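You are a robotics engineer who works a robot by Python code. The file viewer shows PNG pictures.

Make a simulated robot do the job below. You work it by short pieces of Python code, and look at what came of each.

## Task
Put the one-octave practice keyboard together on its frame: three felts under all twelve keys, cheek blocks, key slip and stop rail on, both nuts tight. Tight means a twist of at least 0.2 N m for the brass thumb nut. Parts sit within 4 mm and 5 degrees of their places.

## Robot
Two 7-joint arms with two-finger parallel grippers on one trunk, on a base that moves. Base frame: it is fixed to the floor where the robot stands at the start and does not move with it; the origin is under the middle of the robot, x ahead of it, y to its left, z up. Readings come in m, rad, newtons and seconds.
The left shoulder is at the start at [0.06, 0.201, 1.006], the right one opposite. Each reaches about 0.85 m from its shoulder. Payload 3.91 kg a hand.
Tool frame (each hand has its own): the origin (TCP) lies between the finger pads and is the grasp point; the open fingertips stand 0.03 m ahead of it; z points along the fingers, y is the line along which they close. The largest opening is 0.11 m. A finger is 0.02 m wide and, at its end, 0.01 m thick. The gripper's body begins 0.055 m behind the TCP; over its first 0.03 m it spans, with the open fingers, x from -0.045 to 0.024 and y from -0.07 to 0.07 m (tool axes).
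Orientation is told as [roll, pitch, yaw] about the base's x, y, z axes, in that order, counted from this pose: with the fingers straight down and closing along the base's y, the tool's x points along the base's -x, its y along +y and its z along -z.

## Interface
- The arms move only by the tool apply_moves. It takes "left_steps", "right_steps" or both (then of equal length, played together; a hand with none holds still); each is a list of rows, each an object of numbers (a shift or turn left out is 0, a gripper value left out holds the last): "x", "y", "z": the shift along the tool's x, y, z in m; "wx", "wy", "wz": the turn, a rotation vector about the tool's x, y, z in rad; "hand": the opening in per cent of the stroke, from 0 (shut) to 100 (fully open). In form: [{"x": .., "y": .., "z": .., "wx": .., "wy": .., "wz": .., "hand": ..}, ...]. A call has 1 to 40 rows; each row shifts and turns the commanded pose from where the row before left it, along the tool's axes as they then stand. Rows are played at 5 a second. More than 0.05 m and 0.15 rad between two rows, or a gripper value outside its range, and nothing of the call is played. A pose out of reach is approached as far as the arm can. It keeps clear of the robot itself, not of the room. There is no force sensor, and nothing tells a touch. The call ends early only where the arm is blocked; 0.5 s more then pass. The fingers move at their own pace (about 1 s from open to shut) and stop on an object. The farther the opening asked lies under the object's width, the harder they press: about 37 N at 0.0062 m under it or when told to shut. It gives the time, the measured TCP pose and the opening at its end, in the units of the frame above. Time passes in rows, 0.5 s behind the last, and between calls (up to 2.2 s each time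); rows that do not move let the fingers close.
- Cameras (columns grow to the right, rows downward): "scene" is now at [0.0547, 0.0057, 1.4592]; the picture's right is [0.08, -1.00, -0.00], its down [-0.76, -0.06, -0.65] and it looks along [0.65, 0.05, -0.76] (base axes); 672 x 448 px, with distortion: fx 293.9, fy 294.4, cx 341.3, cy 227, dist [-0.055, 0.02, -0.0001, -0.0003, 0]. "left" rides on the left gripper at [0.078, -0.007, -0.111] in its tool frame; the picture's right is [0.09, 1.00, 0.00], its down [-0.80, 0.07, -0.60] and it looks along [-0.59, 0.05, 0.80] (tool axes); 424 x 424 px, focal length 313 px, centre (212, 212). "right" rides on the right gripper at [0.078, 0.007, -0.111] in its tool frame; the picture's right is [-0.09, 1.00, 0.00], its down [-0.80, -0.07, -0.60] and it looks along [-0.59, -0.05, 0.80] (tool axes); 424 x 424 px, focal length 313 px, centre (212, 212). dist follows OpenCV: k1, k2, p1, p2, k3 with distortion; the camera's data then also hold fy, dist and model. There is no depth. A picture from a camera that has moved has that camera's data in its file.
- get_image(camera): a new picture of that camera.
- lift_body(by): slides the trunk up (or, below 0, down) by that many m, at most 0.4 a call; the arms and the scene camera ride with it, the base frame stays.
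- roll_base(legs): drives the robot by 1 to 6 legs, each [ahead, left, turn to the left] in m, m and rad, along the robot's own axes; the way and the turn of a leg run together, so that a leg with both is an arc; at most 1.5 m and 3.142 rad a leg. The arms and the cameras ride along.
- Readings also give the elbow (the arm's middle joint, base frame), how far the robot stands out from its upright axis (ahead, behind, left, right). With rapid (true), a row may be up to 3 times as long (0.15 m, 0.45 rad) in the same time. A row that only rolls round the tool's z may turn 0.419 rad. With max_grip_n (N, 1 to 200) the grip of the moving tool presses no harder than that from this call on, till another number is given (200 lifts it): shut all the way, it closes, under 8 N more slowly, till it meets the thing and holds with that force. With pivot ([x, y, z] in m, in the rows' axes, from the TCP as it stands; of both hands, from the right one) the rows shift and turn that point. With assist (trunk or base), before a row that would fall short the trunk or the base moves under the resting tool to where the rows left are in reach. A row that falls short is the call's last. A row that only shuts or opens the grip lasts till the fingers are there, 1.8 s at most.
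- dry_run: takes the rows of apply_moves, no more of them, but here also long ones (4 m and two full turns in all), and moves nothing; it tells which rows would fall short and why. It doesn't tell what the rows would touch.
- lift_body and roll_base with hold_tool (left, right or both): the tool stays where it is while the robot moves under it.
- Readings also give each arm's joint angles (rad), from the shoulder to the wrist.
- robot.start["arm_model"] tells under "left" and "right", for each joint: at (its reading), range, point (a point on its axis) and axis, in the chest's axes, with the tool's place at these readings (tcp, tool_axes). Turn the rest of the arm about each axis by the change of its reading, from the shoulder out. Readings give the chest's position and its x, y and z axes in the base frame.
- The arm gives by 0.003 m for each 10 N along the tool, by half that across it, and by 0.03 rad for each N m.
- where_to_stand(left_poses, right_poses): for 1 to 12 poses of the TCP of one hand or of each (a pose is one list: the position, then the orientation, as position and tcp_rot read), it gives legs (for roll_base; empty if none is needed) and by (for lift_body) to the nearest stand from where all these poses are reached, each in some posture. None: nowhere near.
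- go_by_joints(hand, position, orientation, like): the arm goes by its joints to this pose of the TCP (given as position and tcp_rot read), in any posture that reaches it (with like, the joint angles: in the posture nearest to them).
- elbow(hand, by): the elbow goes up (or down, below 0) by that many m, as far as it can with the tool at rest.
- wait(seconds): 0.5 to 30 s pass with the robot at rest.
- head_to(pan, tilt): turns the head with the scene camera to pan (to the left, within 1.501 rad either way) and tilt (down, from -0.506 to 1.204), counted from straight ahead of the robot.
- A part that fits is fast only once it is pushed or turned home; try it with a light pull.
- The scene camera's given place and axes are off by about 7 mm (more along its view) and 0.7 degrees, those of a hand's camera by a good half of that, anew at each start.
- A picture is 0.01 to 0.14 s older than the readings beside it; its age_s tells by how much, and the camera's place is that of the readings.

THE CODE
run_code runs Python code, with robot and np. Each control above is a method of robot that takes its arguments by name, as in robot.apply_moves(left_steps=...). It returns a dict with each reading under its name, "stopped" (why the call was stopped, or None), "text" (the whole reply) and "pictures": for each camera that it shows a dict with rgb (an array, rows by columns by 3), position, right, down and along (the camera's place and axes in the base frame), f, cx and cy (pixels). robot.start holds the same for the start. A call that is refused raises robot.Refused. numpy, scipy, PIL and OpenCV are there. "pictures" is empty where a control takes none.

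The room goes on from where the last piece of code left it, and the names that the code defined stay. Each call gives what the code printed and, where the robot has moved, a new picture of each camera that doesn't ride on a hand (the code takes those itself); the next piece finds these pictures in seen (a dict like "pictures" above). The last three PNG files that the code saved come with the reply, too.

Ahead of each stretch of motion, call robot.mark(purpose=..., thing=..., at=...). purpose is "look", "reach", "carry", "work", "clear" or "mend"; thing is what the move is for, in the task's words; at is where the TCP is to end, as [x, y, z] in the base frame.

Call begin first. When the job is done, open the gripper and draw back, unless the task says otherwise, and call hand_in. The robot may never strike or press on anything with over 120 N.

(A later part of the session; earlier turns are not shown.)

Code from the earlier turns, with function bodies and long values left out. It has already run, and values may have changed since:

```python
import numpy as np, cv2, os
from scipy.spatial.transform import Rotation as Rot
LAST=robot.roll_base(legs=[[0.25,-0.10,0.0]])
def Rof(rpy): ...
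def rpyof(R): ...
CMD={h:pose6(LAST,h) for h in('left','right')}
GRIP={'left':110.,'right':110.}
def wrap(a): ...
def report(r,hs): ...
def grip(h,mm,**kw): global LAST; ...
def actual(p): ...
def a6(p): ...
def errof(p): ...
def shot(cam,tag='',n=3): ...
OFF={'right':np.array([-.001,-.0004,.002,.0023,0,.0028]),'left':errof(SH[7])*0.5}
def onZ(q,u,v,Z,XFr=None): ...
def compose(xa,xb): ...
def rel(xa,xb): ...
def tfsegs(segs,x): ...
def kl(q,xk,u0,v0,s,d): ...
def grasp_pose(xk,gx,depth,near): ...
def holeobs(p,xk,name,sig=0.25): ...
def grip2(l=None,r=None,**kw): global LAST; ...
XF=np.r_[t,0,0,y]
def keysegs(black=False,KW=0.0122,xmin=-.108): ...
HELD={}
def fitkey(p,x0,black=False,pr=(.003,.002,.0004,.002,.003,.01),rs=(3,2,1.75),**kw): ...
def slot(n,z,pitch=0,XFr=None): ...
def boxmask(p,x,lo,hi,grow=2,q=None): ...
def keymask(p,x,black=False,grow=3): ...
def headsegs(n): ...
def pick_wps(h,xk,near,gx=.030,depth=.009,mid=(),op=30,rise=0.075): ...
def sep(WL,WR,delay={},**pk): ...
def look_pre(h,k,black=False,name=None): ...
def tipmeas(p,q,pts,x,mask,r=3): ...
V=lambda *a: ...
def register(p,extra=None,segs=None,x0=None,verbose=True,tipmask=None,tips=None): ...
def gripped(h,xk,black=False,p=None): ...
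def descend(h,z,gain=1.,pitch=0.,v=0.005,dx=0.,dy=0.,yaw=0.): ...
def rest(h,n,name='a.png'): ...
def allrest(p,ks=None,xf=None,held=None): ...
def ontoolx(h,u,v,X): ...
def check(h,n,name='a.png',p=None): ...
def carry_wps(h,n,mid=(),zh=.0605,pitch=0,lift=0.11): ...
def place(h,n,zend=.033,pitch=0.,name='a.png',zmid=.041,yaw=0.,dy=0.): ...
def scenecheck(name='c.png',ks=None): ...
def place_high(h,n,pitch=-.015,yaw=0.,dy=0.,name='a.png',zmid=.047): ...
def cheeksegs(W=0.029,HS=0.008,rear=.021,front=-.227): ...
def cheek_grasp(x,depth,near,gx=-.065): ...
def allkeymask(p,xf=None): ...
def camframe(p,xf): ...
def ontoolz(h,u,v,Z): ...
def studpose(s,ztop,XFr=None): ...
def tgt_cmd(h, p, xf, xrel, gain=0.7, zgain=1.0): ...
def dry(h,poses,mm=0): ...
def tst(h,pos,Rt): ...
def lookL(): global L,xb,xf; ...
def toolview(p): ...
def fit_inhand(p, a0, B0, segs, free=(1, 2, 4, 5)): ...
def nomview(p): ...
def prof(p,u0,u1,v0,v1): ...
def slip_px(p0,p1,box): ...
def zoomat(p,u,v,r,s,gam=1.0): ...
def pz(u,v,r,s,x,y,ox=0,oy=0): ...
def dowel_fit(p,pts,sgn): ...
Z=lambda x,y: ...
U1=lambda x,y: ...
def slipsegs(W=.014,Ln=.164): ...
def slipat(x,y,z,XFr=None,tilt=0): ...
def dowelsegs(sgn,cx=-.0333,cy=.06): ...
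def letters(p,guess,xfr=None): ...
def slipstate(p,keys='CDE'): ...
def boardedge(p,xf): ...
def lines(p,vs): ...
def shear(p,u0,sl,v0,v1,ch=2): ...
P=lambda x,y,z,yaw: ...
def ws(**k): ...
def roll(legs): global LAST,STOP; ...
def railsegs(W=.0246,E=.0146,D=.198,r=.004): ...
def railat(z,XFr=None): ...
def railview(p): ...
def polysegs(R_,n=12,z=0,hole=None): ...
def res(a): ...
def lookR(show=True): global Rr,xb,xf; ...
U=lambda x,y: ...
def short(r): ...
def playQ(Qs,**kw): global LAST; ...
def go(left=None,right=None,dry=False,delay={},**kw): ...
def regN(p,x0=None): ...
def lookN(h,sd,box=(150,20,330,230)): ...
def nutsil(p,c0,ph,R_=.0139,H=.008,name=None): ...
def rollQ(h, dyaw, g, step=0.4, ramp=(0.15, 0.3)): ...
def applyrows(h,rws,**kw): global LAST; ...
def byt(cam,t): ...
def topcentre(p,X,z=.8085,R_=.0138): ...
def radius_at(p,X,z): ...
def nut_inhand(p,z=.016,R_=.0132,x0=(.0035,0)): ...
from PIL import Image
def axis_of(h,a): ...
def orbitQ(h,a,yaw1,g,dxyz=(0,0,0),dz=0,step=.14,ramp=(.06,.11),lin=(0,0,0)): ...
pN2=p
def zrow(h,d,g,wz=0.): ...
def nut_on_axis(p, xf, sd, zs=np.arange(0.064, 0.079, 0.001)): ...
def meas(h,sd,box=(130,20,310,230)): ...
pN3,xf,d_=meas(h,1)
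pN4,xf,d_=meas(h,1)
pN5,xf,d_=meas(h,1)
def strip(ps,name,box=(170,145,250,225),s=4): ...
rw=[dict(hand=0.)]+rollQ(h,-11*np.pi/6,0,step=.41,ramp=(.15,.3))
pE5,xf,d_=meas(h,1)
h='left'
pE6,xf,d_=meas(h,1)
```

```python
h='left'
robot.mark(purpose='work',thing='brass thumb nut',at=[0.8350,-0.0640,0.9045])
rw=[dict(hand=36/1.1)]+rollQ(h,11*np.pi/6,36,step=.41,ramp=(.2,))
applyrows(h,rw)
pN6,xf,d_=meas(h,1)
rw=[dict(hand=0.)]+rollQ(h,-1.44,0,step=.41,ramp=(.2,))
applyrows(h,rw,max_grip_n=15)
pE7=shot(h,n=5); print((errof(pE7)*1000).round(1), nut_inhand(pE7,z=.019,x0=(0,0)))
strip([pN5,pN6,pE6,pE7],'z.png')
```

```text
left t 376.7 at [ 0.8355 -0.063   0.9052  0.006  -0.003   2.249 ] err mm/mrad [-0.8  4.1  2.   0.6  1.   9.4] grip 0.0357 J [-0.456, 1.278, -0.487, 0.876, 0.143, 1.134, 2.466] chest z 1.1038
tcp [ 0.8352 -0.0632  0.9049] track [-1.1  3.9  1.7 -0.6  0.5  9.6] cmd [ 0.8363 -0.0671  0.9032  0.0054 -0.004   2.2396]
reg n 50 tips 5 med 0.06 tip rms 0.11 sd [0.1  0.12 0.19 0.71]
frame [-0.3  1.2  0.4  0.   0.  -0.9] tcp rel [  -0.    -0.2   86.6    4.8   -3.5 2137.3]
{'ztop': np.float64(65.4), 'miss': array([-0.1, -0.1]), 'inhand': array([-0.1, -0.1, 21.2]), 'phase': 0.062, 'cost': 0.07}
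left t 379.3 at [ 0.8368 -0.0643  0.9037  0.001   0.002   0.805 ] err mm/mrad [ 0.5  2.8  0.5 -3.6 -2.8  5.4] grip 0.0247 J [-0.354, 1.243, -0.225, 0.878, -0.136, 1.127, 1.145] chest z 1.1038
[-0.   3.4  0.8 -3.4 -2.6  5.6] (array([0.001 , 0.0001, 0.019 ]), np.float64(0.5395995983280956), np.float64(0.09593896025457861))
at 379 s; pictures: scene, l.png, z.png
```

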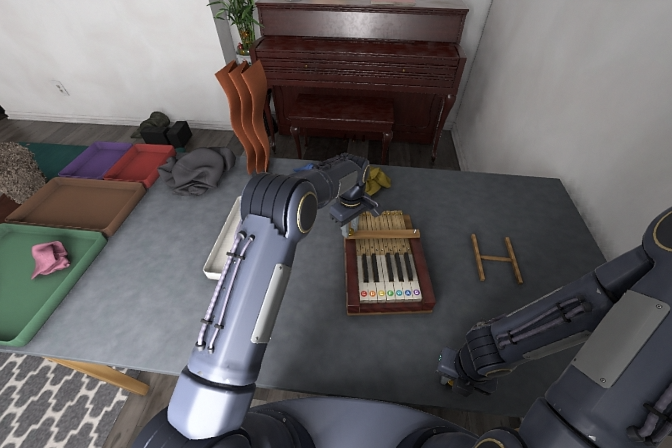

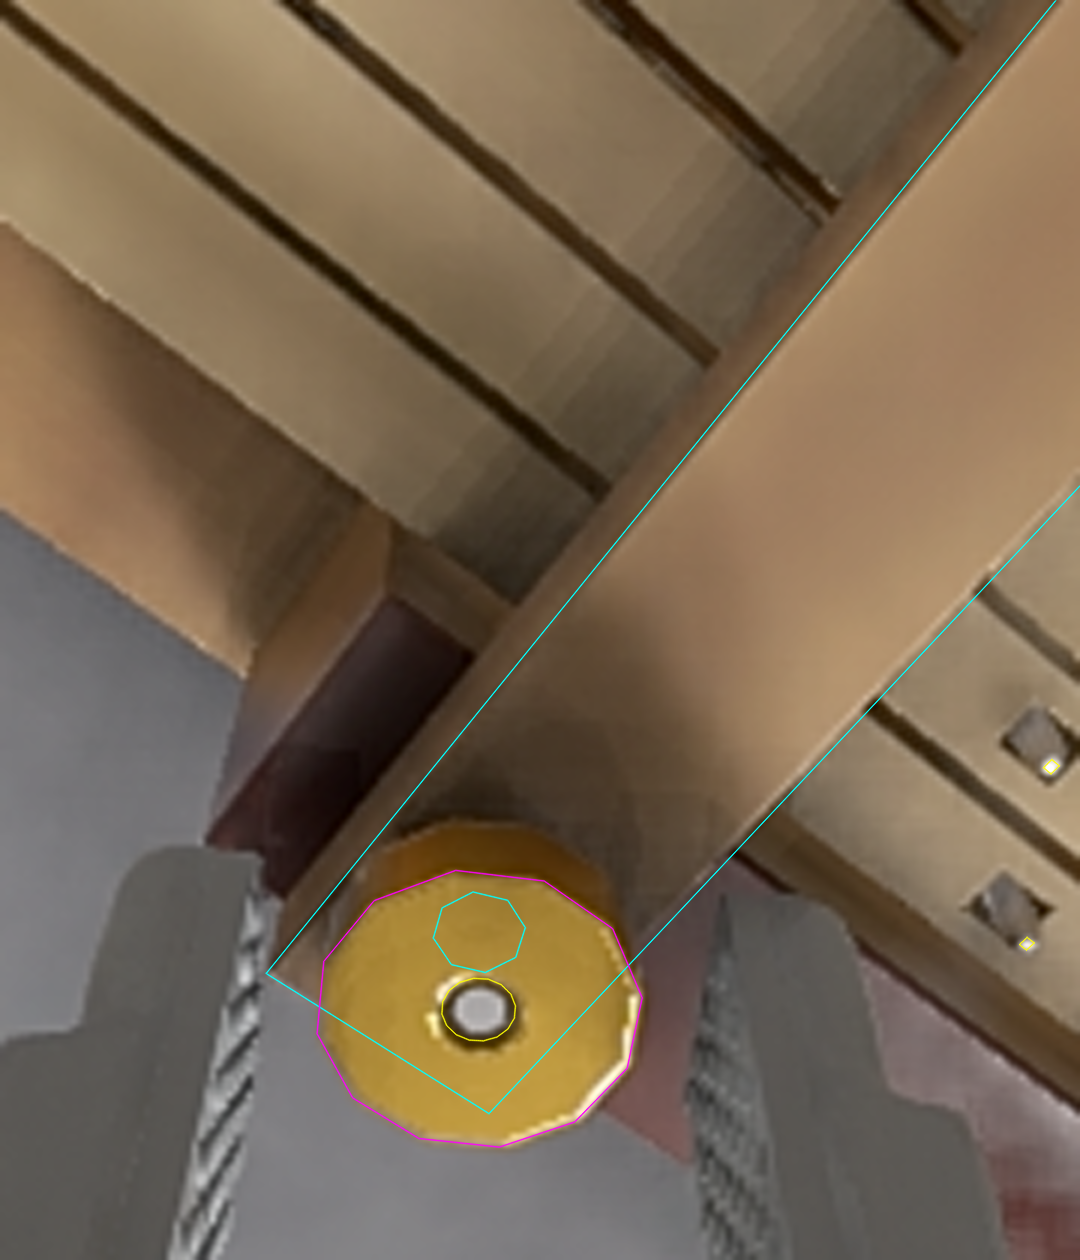

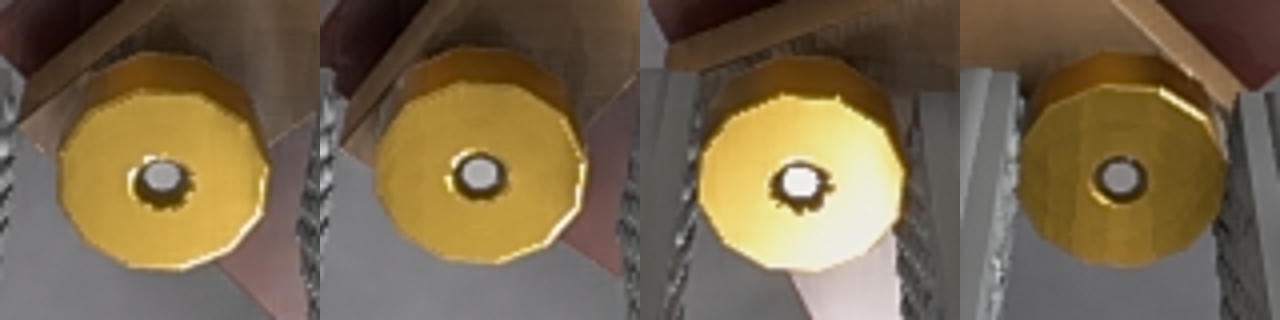

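```python
def wph(ph): return float((ph+np.pi/12)%(np.pi/6)-np.pi/12)
h='left'; PS=[pE7]
robot.mark(purpose='work',thing='brass thumb nut',at=[0.8350,-0.0640,0.9040])
for k in range(3):
    applyrows(h,rollQ(h,-1.44,0,step=.41,ramp=(.2,)),max_grip_n=15)
    q=shot(h,n=5); a_,ph,cst=nut_inhand(q,z=.019,x0=(0.001,0)); PS.append(q)
    print((errof(q)*1000).round(1),a_,round(wph(ph),3),round(cst,3))
    if abs(wph(ph))>.11 or LAST['left_grip_width']>.025: print('slip?'); break
strip(PS,'z.png')
```

```text
left t 381.0 at [ 0.8337 -0.0646  0.9041  0.001   0.004  -0.634 ] err mm/mrad [-2.6  2.5  0.9  5.2 -1.2  6.4] grip 0.0251 J [-0.237, 1.234, 0.066, 0.883, -0.44, 1.159, -0.162] chest z 1.1053
[-2.1  2.3  1.   3.9 -1.5  7.4] [-0.0005 -0.0002  0.019 ] 0.082 0.093
slip?
at 381 s; pictures: scene, z.png
```

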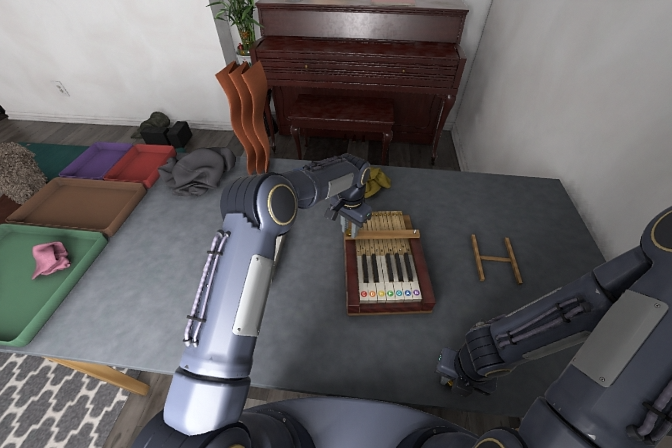

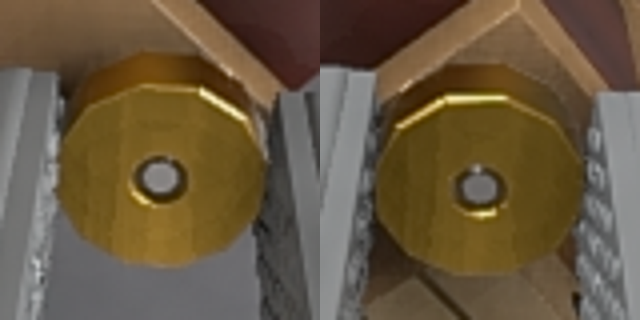

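```python
h='left'
robot.mark(purpose='work',thing='brass thumb nut',at=[0.8350,-0.0640,0.9040])
applyrows(h,[dict(wz=.08,hand=0.),dict(wz=.08,hand=0.)],max_grip_n=15)
q=shot(h,n=5); a_,ph,cst=nut_inhand(q,z=.019,x0=(0.0,0)); PS.append(q)
print((errof(q)*1000).round(1),a_,round(wph(ph),3),round(cst,3))
strip(PS,'z.png',s=5)
```

```text
left t 381.8 at [ 0.8351 -0.0649  0.9036 -0.008   0.002  -0.788 ] err mm/mrad [-1.2  2.2  0.4 -3.1 -2.5 12.4] grip 0.0252 J [-0.222, 1.237, 0.094, 0.874, -0.461, 1.168, -0.314] chest z 1.1053
[-0.9  2.8  0.8 -3.2 -2.9 11.6] [ 0.0003 -0.0002  0.019 ] -0.24 0.115
at 382 s; pictures: scene, z.png
```

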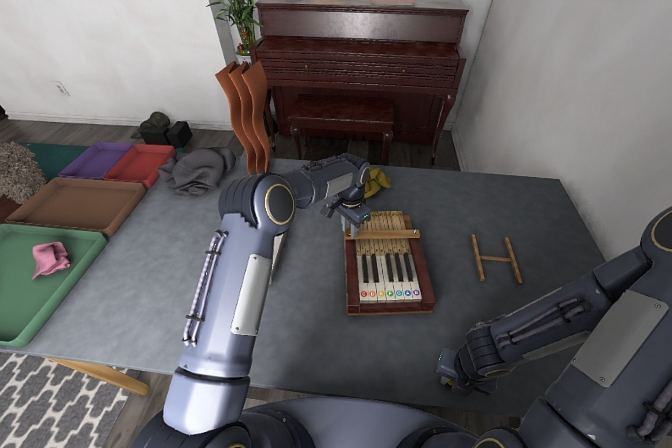

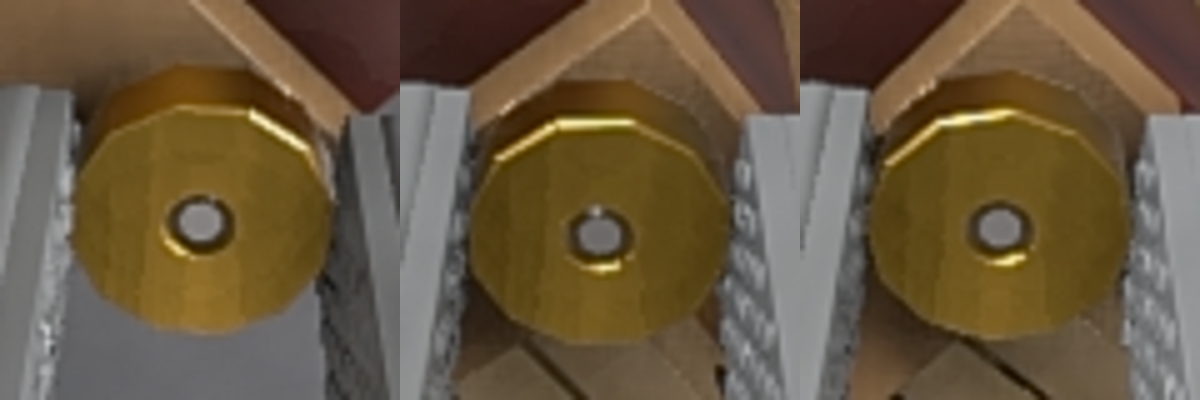

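```python
h='left'
robot.mark(purpose='work',thing='brass thumb nut',at=[0.8350,-0.0640,0.9040])
applyrows(h,[dict(wz=.1,hand=0.),dict(wz=.13,hand=0.),dict(wz=.13,hand=0.),dict(wz=.08,hand=0.)],max_grip_n=28)
q=shot(h,n=5); a_,ph,cst=nut_inhand(q,z=.019,x0=(0.0,0)); PS.append(q)
print((errof(q)*1000).round(1),a_,round(wph(ph),3),round(cst,3))
strip(PS[1:],'z.png',s=5)
```

```text
left t 382.9 at [ 0.8344 -0.0641  0.9044 -0.006   0.003  -1.219 ] err mm/mrad [-1.9  3.   1.2  0.4  1.  21.4] grip 0.0246 J [-0.197, 1.241, 0.161, 0.876, -0.532, 1.183, -0.717] chest z 1.1053
[-1.2  2.8  1.5  0.7  1.1 20.2] [-0.0008 -0.0004  0.019 ] 0.051 0.128
at 383 s; pictures: scene, z.png
```

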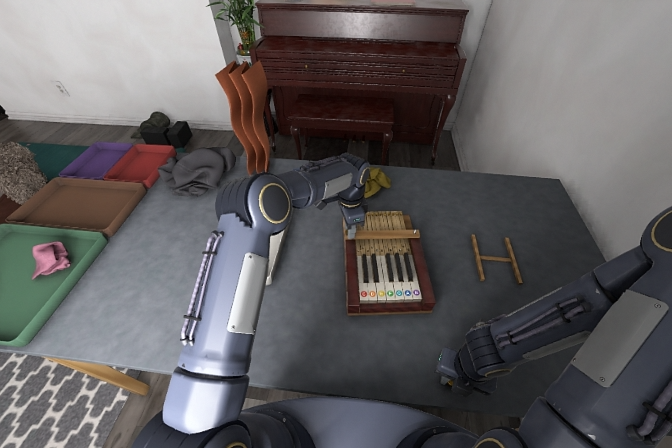

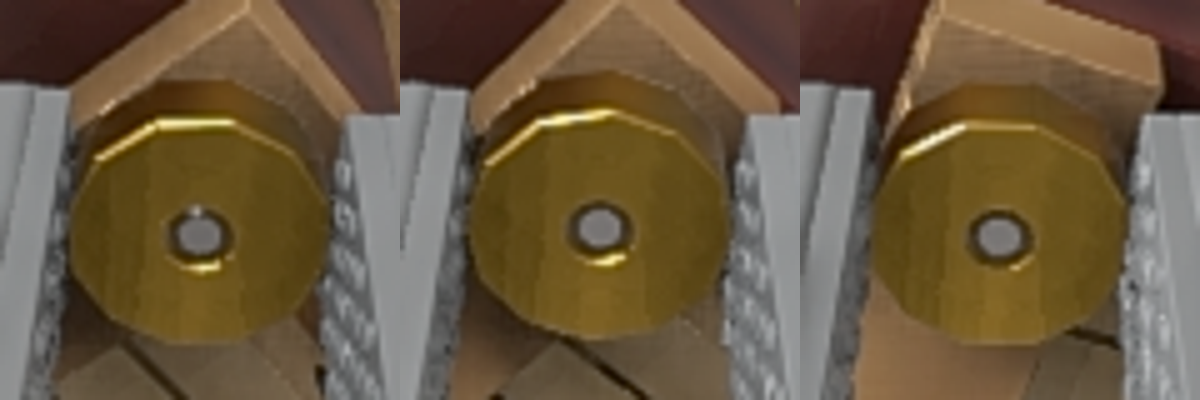

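```python
h='left'
robot.mark(purpose='clear',thing='brass thumb nut',at=[0.8350,-0.0640,0.9040])
grip(h,40,max_grip_n=200)
q=shot(h,n=5); a_,ph,cst=nut_inhand(q,z=.019,x0=(0.0,0)); PS.append(q)
print((errof(q)*1000).round(1),a_,round(wph(ph),3),round(cst,3))
pr=shot('right',n=5); print('right',a6(pr).round(4),(errof(pr)*1000).round(1),nut_inhand(pr,z=.016,x0=(.005,0)))
Image.fromarray(pr['rgb'].astype(np.uint8)).resize((848,848),Image.BICUBIC).save('r.png')
strip(PS[-2:],'z.png',s=5); print(LAST['text'])
```

```text
left t 383.6 at [ 0.8345 -0.0636  0.9047 -0.006   0.001  -1.231 ] err mm/mrad [-1.8  3.5  1.5  0.4 -1.   9.4] grip 0.0406 J [-0.195, 1.239, 0.162, 0.878, -0.532, 1.182, -0.728] chest z 1.1053
[-1.6  4.4  1.6 -1.1 -0.1  8.9] [-0.0009 -0.0005  0.019 ] 0.064 0.077
right [ 0.458  -0.3285  0.833  -0.0018 -0.0035  2.7833] [-4.3 -0.2  4.1 -8.8 -4.5  4.3] (array([0.0051, 0.0001, 0.016 ]), np.float64(-0.5798452572493296), np.float64(0.13737279035786176))
t: 383.6
left_position: [0.8345, -0.0636, 0.9047]
left_tcp_rot: [-0.006, 0.001, -1.231]
left_grip_width: 0.0406
left_joint angles: [-0.195, 1.239, 0.162, 0.878, -0.532, 1.182, -0.728]
left_elbow: [0.5789, 0.0771, 1.2332]
right_position: [0.4588, -0.3283, 0.8332]
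right_tcp_rot: [-0.001, -0.004, 2.784]
right_grip_width: 0.0244
right_joint angles: [0.339, 0.721, 0.112, 2.51, -1.958, 0.445, -1.068]
right_elbow: [0.4766, -0.4633, 1.3206]
left joints allow a turn about the tool's z of: [2.443, -4.189]
trunk travel left (down, up): [-0.55, 0.04]
robot x, y, heading: [0.2078, -0.1011, -0.005]
stands out: [0.689, 0.287, 0.287, 0.429]
chest position: [0.2104, -0.1034, 1.1053]
chest axes: [[1.0, -0.0026, -0.0023], [0.0026, 1.0, 0.0006], [0.0023, -0.0006, 1.0]]
head pan, tilt: [0.08, 0.86]
at 384 s; pictures: scene, r.png, z.png
```

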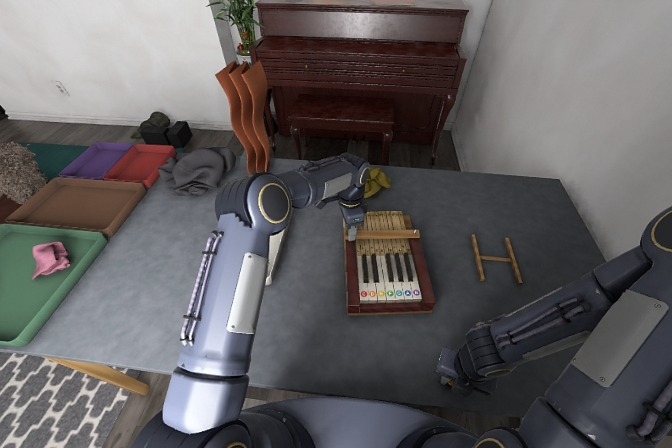

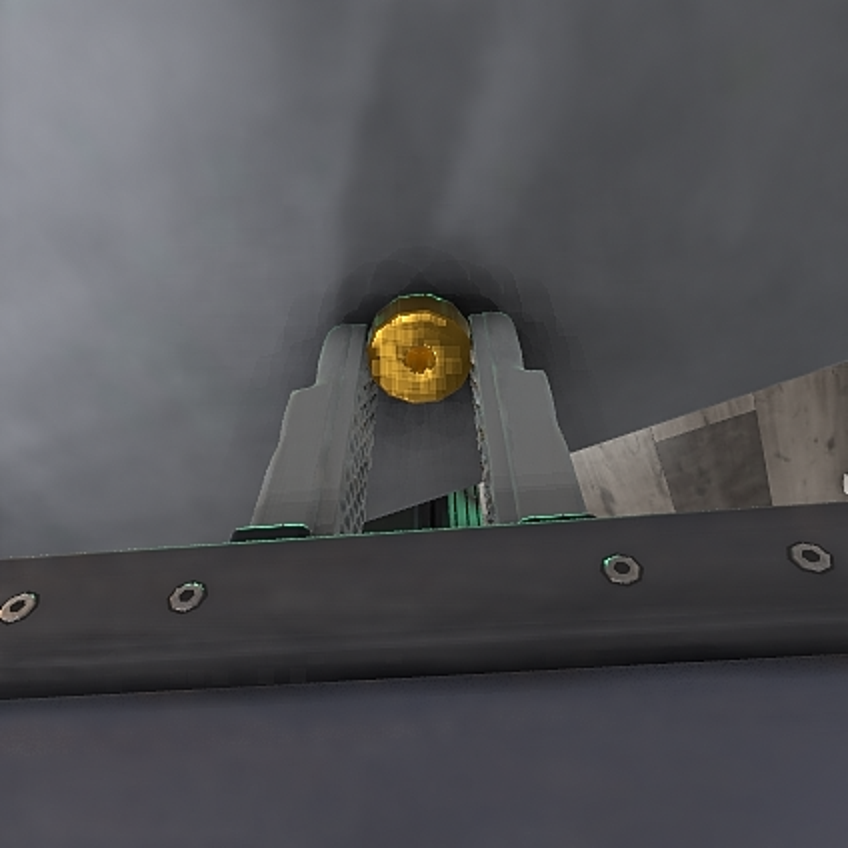

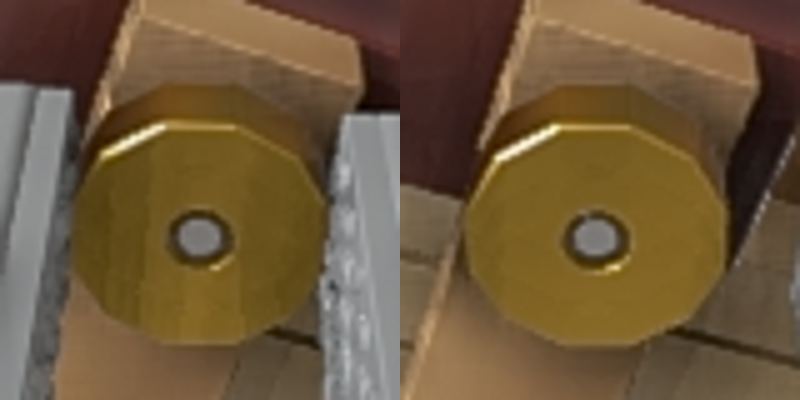

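```python
print(OFF)
SR=compose(XF,np.r_[.1868,-.099,0,0,0,0]); print(SR)
yawR=3.25
a2=np.array([.0051,0,.016])
rpR=np.r_[.005,.001,yawR]
tR=np.r_[SR[:2],SR[2]+.078+.012]-Rof([0,0,yawR])@a2
cR=np.r_[tR-[-.0045,.0015,.003],rpR]; print(cR)
c=CMD['right'].copy(); l=CMD['left'].copy()
wR=[(np.r_[c[:2],.945,c[3:]],None,.09),(np.r_[cR[:2],.955,cR[3:]],None,.04),(cR,None,0)]
wL=[(np.r_[l[:2],.975,l[3:]],None,.05),(np.r_[.70,.09,1.01,0,0,l[5]],60,0)]
print(go(left=wL,right=wR,dry=True))
```

```text
{'right': array([-0.0014,  0.001 ,  0.0024,  0.    , -0.001 ,  0.003 ]), 'left': array([-0.0004,  0.0012,  0.0002, -0.001 , -0.001 ,  0.002 ])}
[ 0.8577 -0.2608  0.8179  0.      0.      0.1128]
[ 0.8571 -0.2628  0.9209  0.005   0.001   3.25  ]
16 rows: every row is in reach
{'stopped': None, 'text': 'every row is in reach', 'every row is in reach': '', 'pictures': {}}
at 384 s; pictures: scene
```

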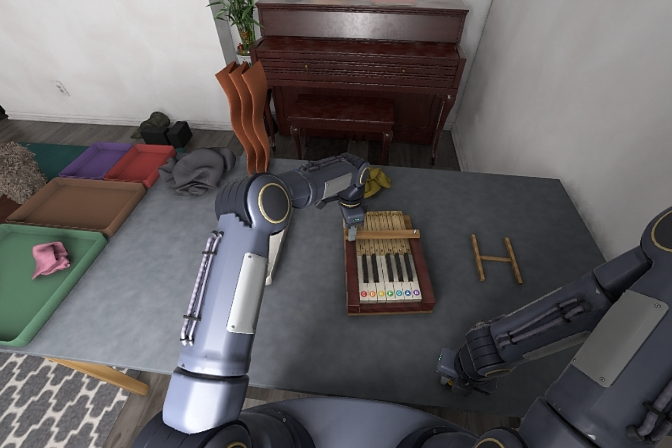

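```python
robot.mark(purpose='carry',thing='brass thumb nut',at=[float(v) for v in tR])
go(left=wL,right=wR)
print(LAST['text'])
p,xf,r=lookN('right',-1,box=(110,20,290,230))
print(nut_inhand(p,z=.016,x0=(.005,0)))
Image.fromarray(p['rgb'].astype(np.uint8)).resize((848,848),Image.BICUBIC).save('rfull.png')
```

```text
left t 388.1 at [ 0.698   0.0935  1.0087  0.002  -0.005  -1.233 ] err mm/mrad [-2.   3.5 -1.3  2.  -5.   7.4] grip 0.0595 J [0.021, 0.557, 0.161, 1.656, -0.506, 1.031, -0.826] chest z 1.1057
right t 388.1 at [ 0.8523 -0.2597  0.9226 -0.005   0.002  -3.021 ] err mm/mrad [ -4.8   3.1   1.7 -10.    1.   12.2] grip 0.0244 J [0.082, 1.162, 0.415, 0.897, -0.77, 1.262, -2.868] chest z 1.1057
t: 388.1
left_position: [0.698, 0.0935, 1.0087]
left_tcp_rot: [0.002, -0.005, -1.233]
left_grip_width: 0.0595
left_joint angles: [0.021, 0.557, 0.161, 1.656, -0.506, 1.031, -0.826]
left_elbow: [0.4449, 0.2011, 1.3754]
right_position: [0.8523, -0.2597, 0.9226]
right_tcp_rot: [-0.005, 0.002, -3.021]
right_grip_width: 0.0244
right_joint angles: [0.082, 1.162, 0.415, 0.897, -0.77, 1.262, -2.868]
right_elbow: [0.5749, -0.3749, 1.2222]
left joints allow a turn about the tool's z of: [2.443, -5.061]
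right joints allow a turn about the tool's z of: [6.283, -0.175]
trunk travel left (down, up): [-0.55, 0.04]
robot x, y, heading: [0.2078, -0.1011, -0.005]
stands out: [0.749, 0.287, 0.374, 0.35]
chest position: [0.2104, -0.1038, 1.1057]
chest axes: [[1.0, -0.0026, -0.0027], [0.0026, 1.0, -0.0001], [0.0027, 0.0001, 1.0]]
head pan, tilt: [0.08, 0.86]
reg n 21 tips 4 med 0.16 tip rms 0.17 sd [0.18 0.25 0.24 1.14]
right frame [-1.8 -0.2  0.5  0.   0.   0. ] nut [ 1.15  1.09 87.7 ] tilt [-5.2  2.5] track [ -5.3   2.3   1.1 -10.2   1.5  12. ]
(array([ 0.0055, -0.0008,  0.016 ]), np.float64(0.01309113298015642), np.float64(0.14095574441476422))
at 388 s; pictures: scene, r.png, rfull.png
```

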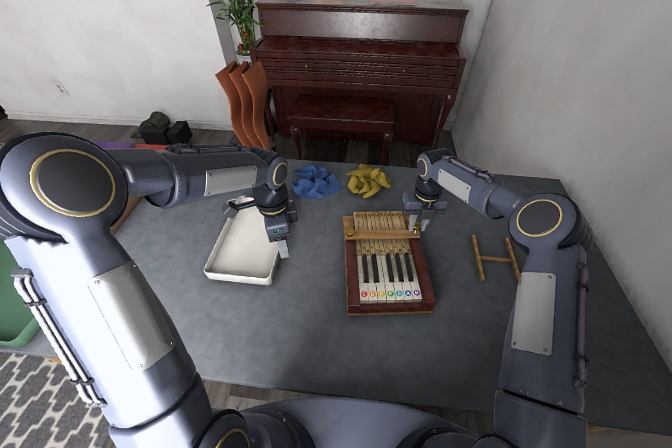

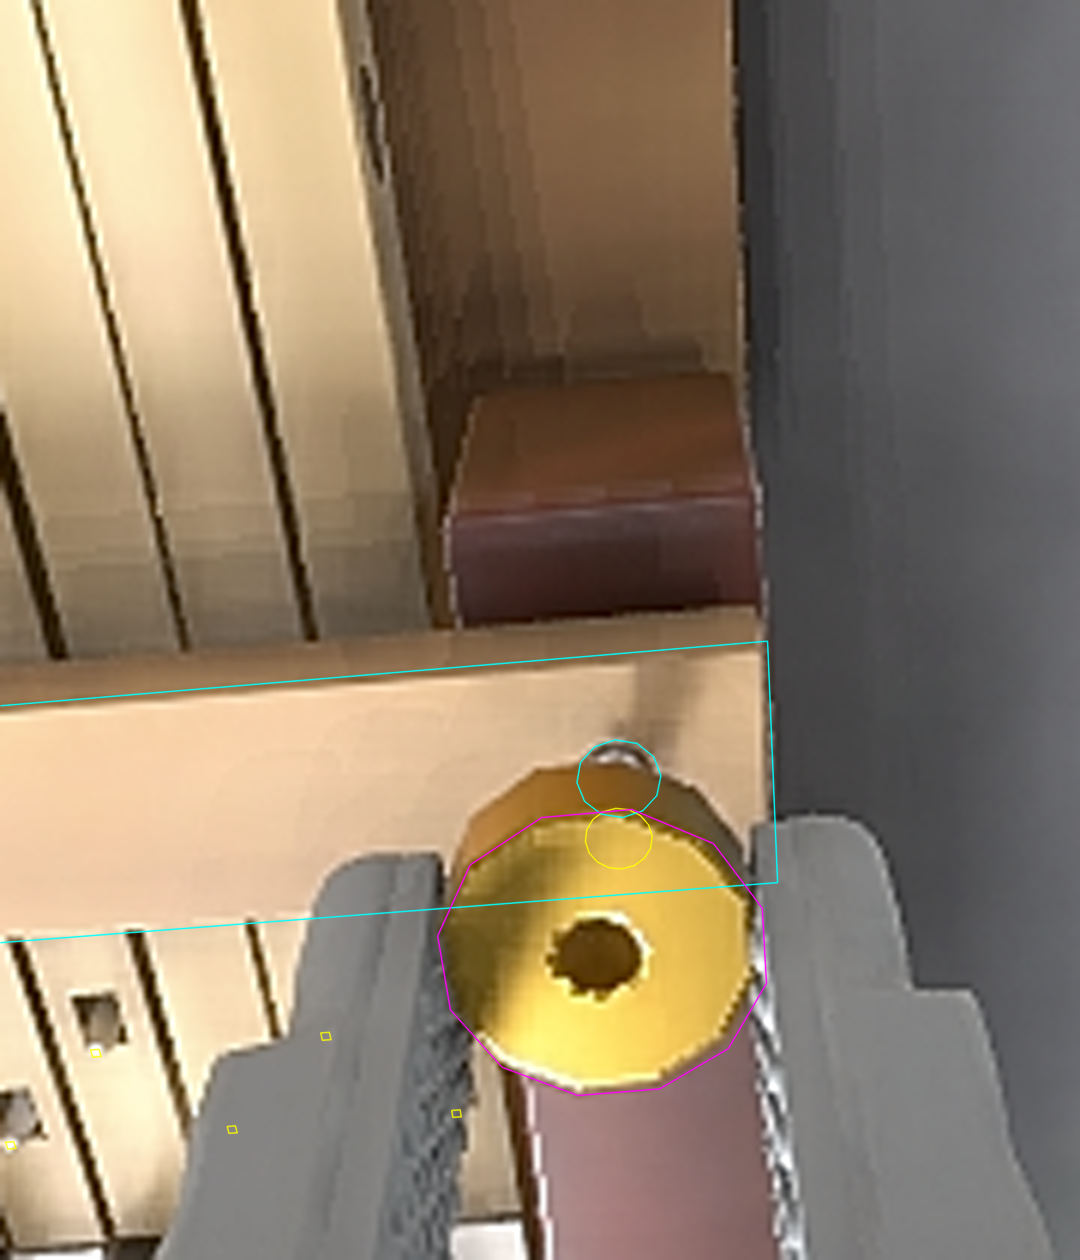

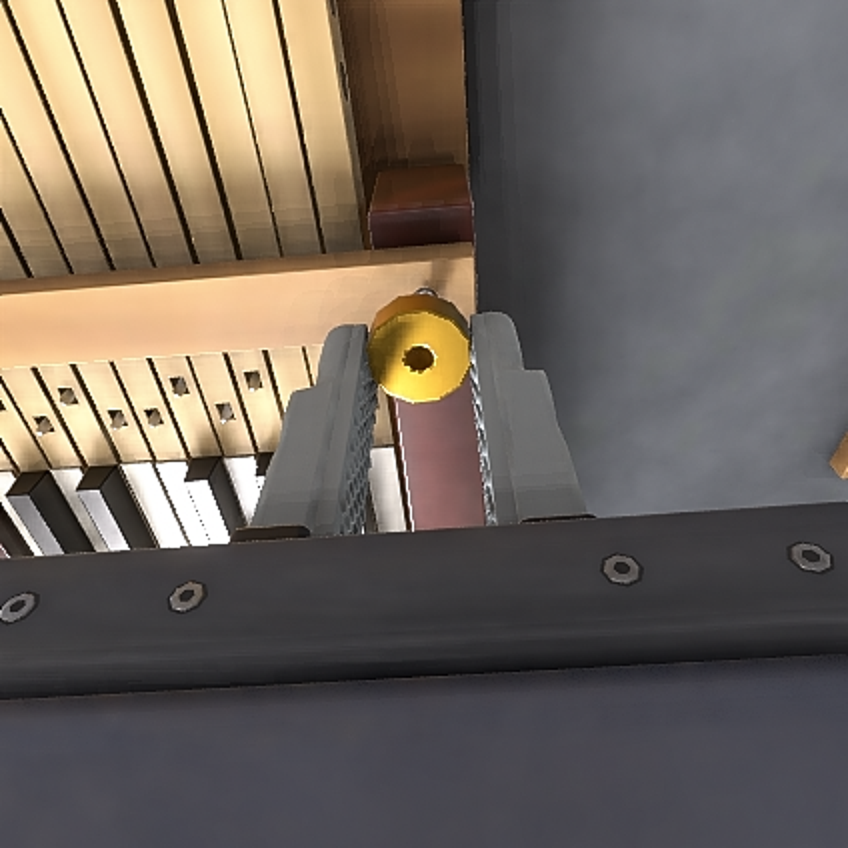

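```python
h='right'
a2=np.array([.0052,-.0003,.016]); HELD[h]['a']=a2
c=CMD[h].copy(); c[:3]+=[-.0010,-.0015,-.0072]; c[3]+=.003; c[4]-=.001
robot.mark(purpose='carry',thing='brass thumb nut',at=[0.8513,-0.2612,0.9154])
go(right=[(c,None,0)],acc=.004)
p,xf,r=lookN('right',-1,box=(110,20,290,230))
print(nut_inhand(p,z=.016,x0=(.005,0)))
```

```text
right t 389.1 at [ 0.8522 -0.263   0.9159 -0.005   0.002  -3.021 ] err mm/mrad [ -3.9   1.3   2.2 -13.    2.   12.2] grip 0.0244 J [0.091, 1.166, 0.414, 0.908, -0.771, 1.246, -2.868] chest z 1.1057
reg n 21 tips 5 med 0.15 tip rms 0.22 sd [0.18 0.26 0.23 1.21]
right frame [-0.5 -0.5  0.8  0.   0.  -1.2] nut [-0.09 -0.41 81.37] tilt [-4.6  2.2] track [ -4.2   1.4   2.4 -12.6   2.2  10.8]
(array([ 0.0054, -0.0009,  0.016 ]), np.float64(0.04377855628084413), np.float64(0.14320808573257296))
at 389 s; pictures: scene, r.png
```

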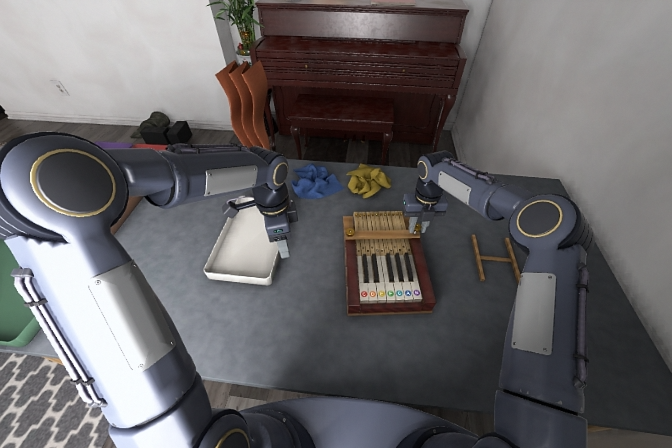

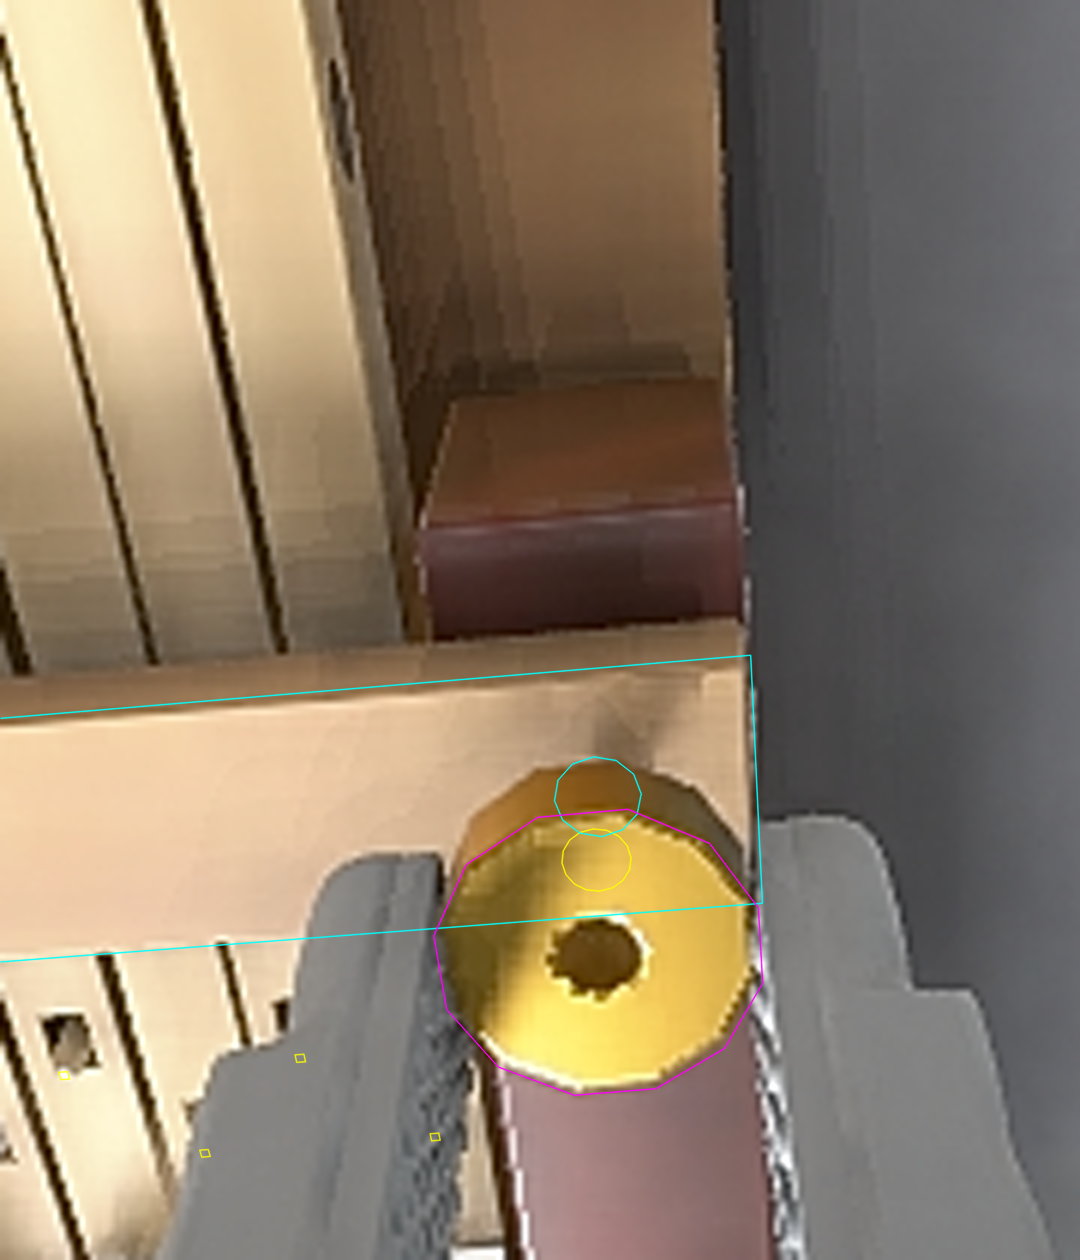

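```python
h='right'
c=CMD[h].copy(); c[:3]+=[0,.0002,-.0075]
robot.mark(purpose='carry',thing='brass thumb nut',at=[0.852,-0.2626,0.9084])
go(right=[(c,None,0)],acc=.002)
p,xf,r=lookN('right',-1,box=(110,20,290,230))
print(nut_inhand(p,z=.016,x0=(.005,0)))
```

```text
right t 390.4 at [ 0.8516 -0.2623  0.9091  0.003   0.001  -3.022 ] err mm/mrad [-4.5  1.8  2.9 -5.   1.  11.2] grip 0.0244 J [0.087, 1.178, 0.405, 0.908, -0.778, 1.237, -2.861] chest z 1.1057
reg n 21 tips 6 med 0.2 tip rms 0.19 sd [0.16 0.25 0.19 1.16]
right frame [-1.2 -0.4  0.9  0.   0.  -2.6] nut [ 0.08  0.09 74.78] tilt [2.6 1.2] track [-4.9  1.7  3.4 -5.4  1.2 11.4]
(array([ 0.0054, -0.0008,  0.016 ]), np.float64(0.03158758187745799), np.float64(0.14775900245241666))
at 390 s; pictures: scene, r.png
```

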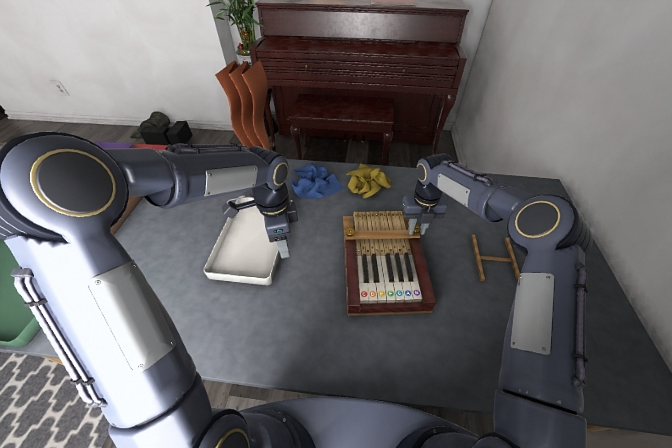

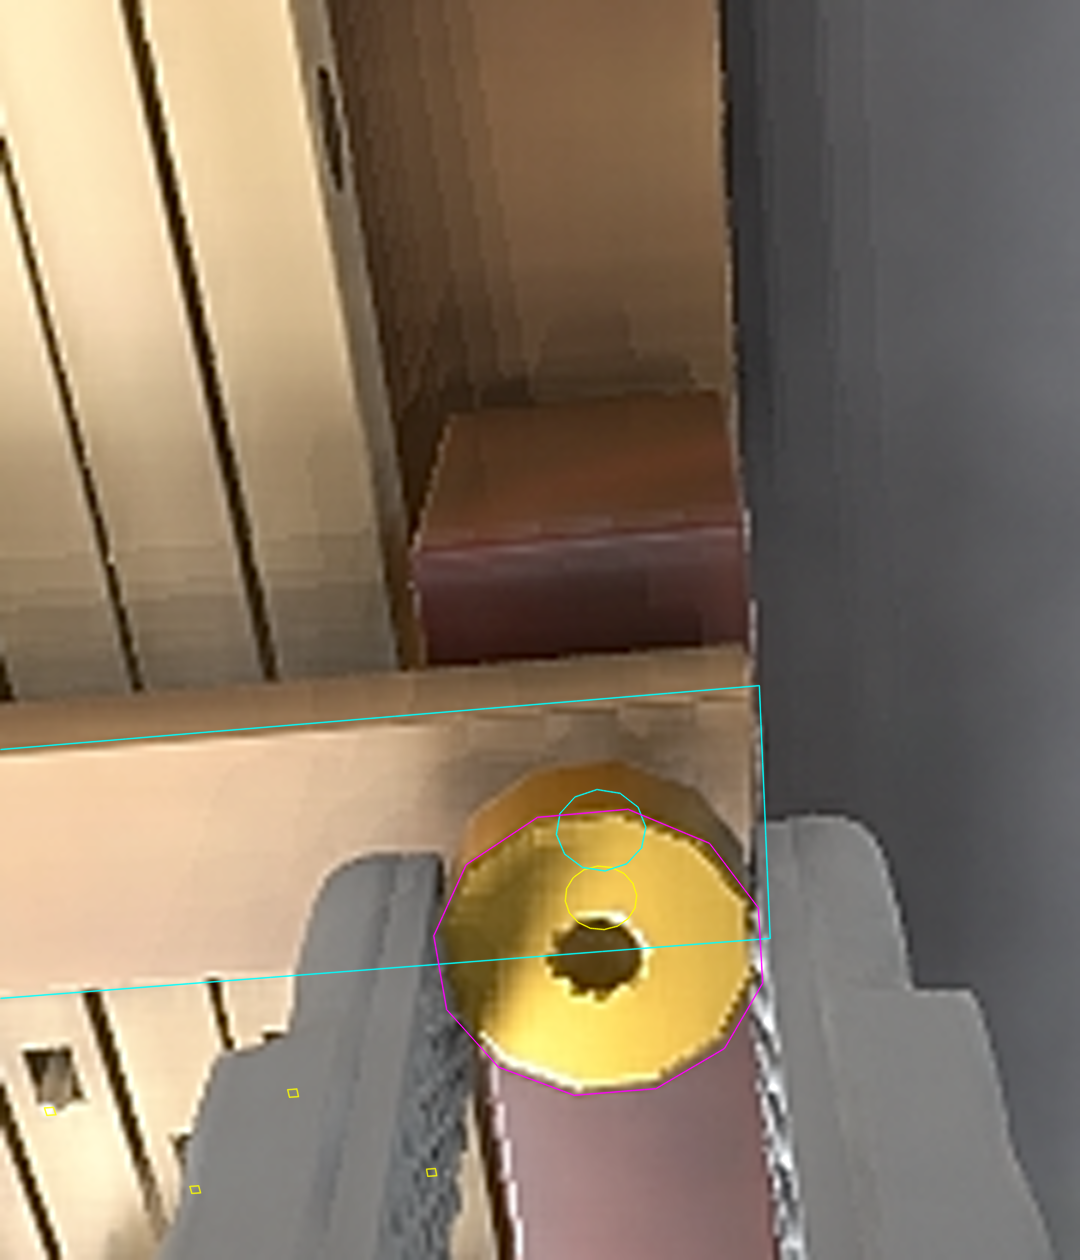

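```python
h='right'
def pivrows(h,rws,a,**kw):
    global LAST
    LAST=robot.apply_moves(**{h+'_steps':rws},pivot=[float(v) for v in a],**kw); R=Rof(CMD[h][3:6]); t=CMD[h][:3]+R@a; yaw=CMD[h][5]
    for r_ in rws:
        t=t+R@[r_.get('x',0),r_.get('y',0),r_.get('z',0)]; R=R@Rot.from_rotvec([r_.get('wx',0),r_.get('wy',0),r_.get('wz',0)]).as_matrix(); e=rpyof(R); yaw+=wrap(e[2]-yaw)
        if 'hand' in r_: GRIP[h]=r_['hand']*1.1
    CMD[h]=np.r_[t-R@a,e[0],e[1],yaw]
    if short(LAST): print('SHORT',LAST['text'])
    report(LAST,[h]); return LAST
ap=np.array([.0052,0,.016])
rw=[dict(z=.002,wz=.04,hand=0.),dict(z=.0025,wz=.1,hand=0.),dict(z=.0022,wz=.14,hand=0.)]+[dict(wz=w_,hand=0.) for w_ in (.25,.35,.35,.35,.35,.35,.35,.25)]
robot.mark(purpose='work',thing='brass thumb nut',at=[0.862,-0.260,0.9035])
try:
    pivrows(h,rw,ap)
    p=shot(h,n=5); t,R=actual(p); print('axis',(t+R@a2).round(4),'track',(errof(p)*1000).round(1),CMD[h].round(4))
    print(nut_inhand(p,z=.016,x0=(.005,0)))
    p,xf,r=lookN('right',-1,box=(110,20,290,230))
except robot.Refused as e: print('refused',e)
```

```text
right t 393.0 at [ 0.8629 -0.2594  0.9034  0.003   0.001   0.383 ] err mm/mrad [-3.2  2.4  4.  10.7 -1.1 13. ] grip 0.0242 J [-0.089, 1.197, -0.031, 0.822, -0.344, 1.173, -0.166] chest z 1.1051
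axis [ 0.8574 -0.2609  0.8884] track [-3.9  3.   4.9 10.6  0.2 12.4] [ 0.8661 -0.2618  0.8994 -0.0077  0.0021  0.37  ]
(array([0.0056, 0.0001, 0.016 ]), np.float64(0.07500160730420868), np.float64(0.11841198327744015))
reg n 0 tips 6 med nan tip rms 0.16 sd [0.06 0.19 0.26 1.11]
right frame [ 0.8  0.7  0.3  0.   0.  -3.3] nut [-0.81 -0.13 70.22] tilt [2.8 2.2] track [-3.9  3.   4.9 10.6  0.2 12.4]
at 393 s; pictures: scene, r.png
```

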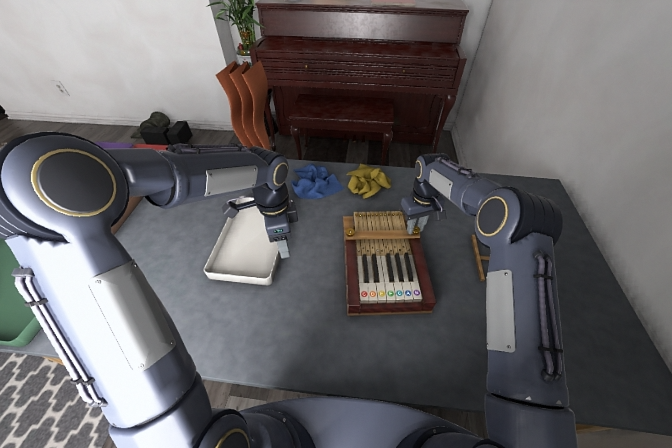

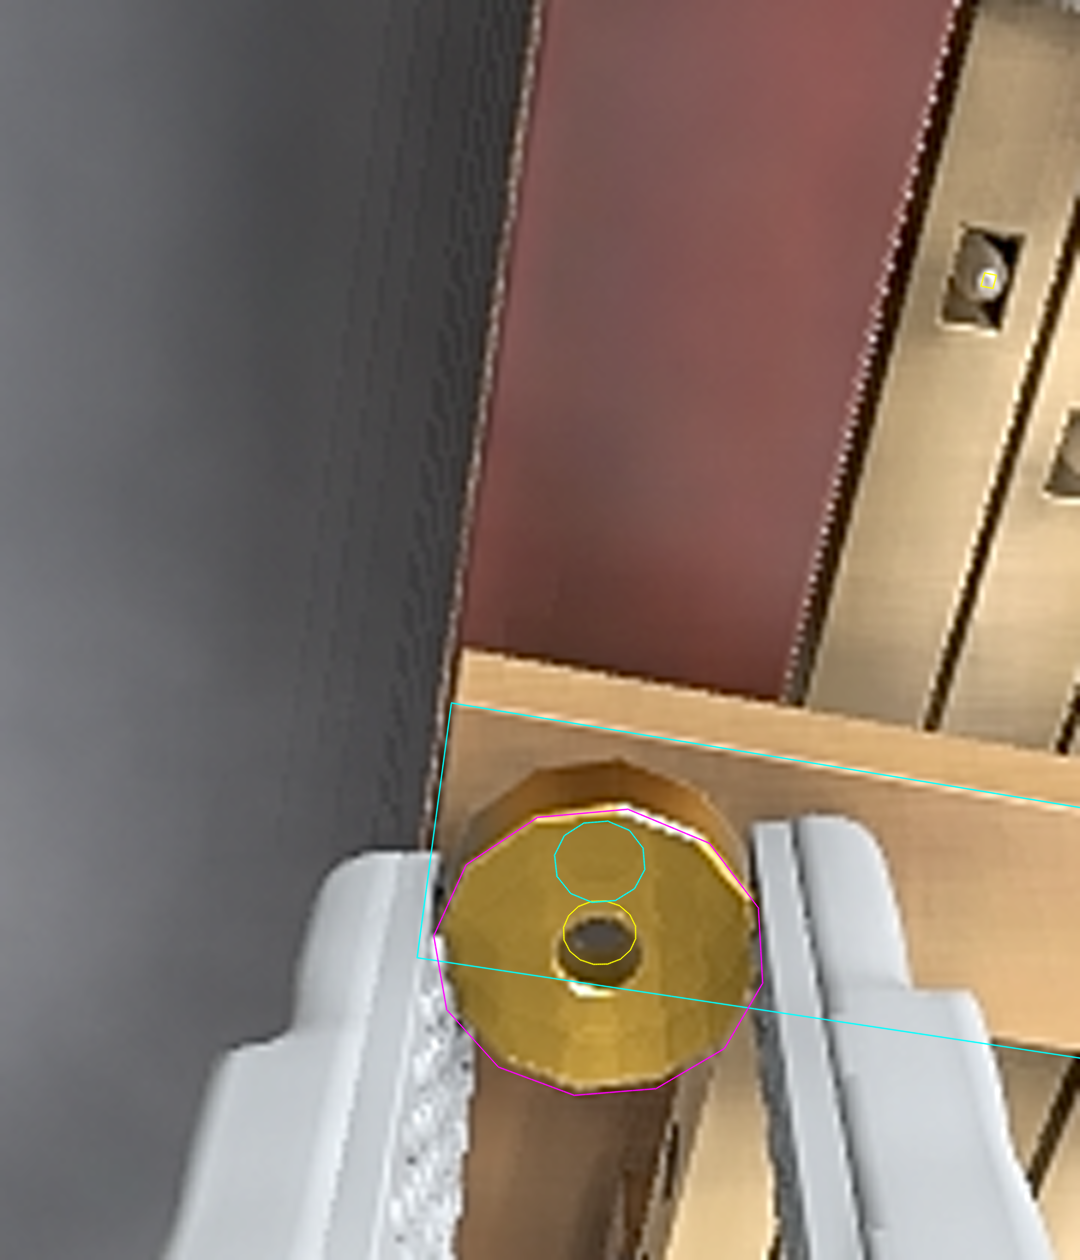

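```python
h='right'
rw=[dict(z=.0004,wz=.14,hand=0.)]+[dict(wz=w_,hand=0.) for w_ in (.3,.38,.38,.38,.38,.38,.33,.21)]
robot.mark(purpose='work',thing='brass thumb nut',at=[0.853,-0.264,0.9030])
pivrows(h,rw,ap)
p=shot(h,n=5); t,R=actual(p); print('axis',(t+R@a2).round(4),'track',(errof(p)*1000).round(1),CMD[h].round(4))
print(nut_inhand(p,z=.016,x0=(.005,0)))
p,xf,r=lookN('right',-1,box=(110,20,290,230)); print(LAST['text'])
```

```text
right t 395.3 at [ 0.8537 -0.2637  0.9045 -0.003   0.001  -2.505 ] err mm/mrad [-3.4  3.   5.4 -9.9  5.   5. ] grip 0.0242 J [-0.293, 1.22, -0.562, 0.894, 0.197, 1.117, 2.487] chest z 1.1051
axis [ 0.8568 -0.261   0.8886] track [-4.3  2.3  5.5 -9.   4.9  3.1] [ 0.8571 -0.2667  0.8991  0.0069 -0.004  -2.51  ]
(array([ 0.0055, -0.0004,  0.016 ]), np.float64(-0.029434070595284082), np.float64(0.12001867493970982))
reg n 29 tips 6 med 0.13 tip rms 0.19 sd [0.14 0.19 0.2  1.01]
right frame [-0.1  0.5  1.6  0.   0.  -5. ] nut [-0.31  0.27 69.07] tilt [-2.   0.9] track [-4.3  2.3  5.5 -9.   4.9  3.1]
t: 395.3
left_position: [0.6981, 0.0934, 1.0091]
left_tcp_rot: [0.002, -0.005, -1.231]
left_grip_width: 0.0595
left_joint angles: [0.021, 0.559, 0.161, 1.653, -0.506, 1.031, -0.827]
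left_elbow: [0.4463, 0.1974, 1.374]
right_position: [0.8537, -0.2637, 0.9045]
right_tcp_rot: [-0.003, 0.001, -2.505]
right_grip_width: 0.0242
right_joint angles: [-0.293, 1.22, -0.562, 0.894, 0.197, 1.117, 2.487]
right_elbow: [0.5697, -0.2587, 1.249]
right joints allow a turn about the tool's z of: [0.698, -5.934]
trunk travel left (down, up): [-0.55, 0.04]
robot x, y, heading: [0.2078, -0.1011, -0.005]
stands out: [0.74, 0.287, 0.374, 0.289]
chest position: [0.2092, -0.1023, 1.1051]
chest axes: [[1.0, -0.0027, -0.0021], [0.0027, 1.0, -0.0004], [0.0021, 0.0004, 1.0]]
head pan, tilt: [0.08, 0.86]
at 395 s; pictures: scene, r.png
```

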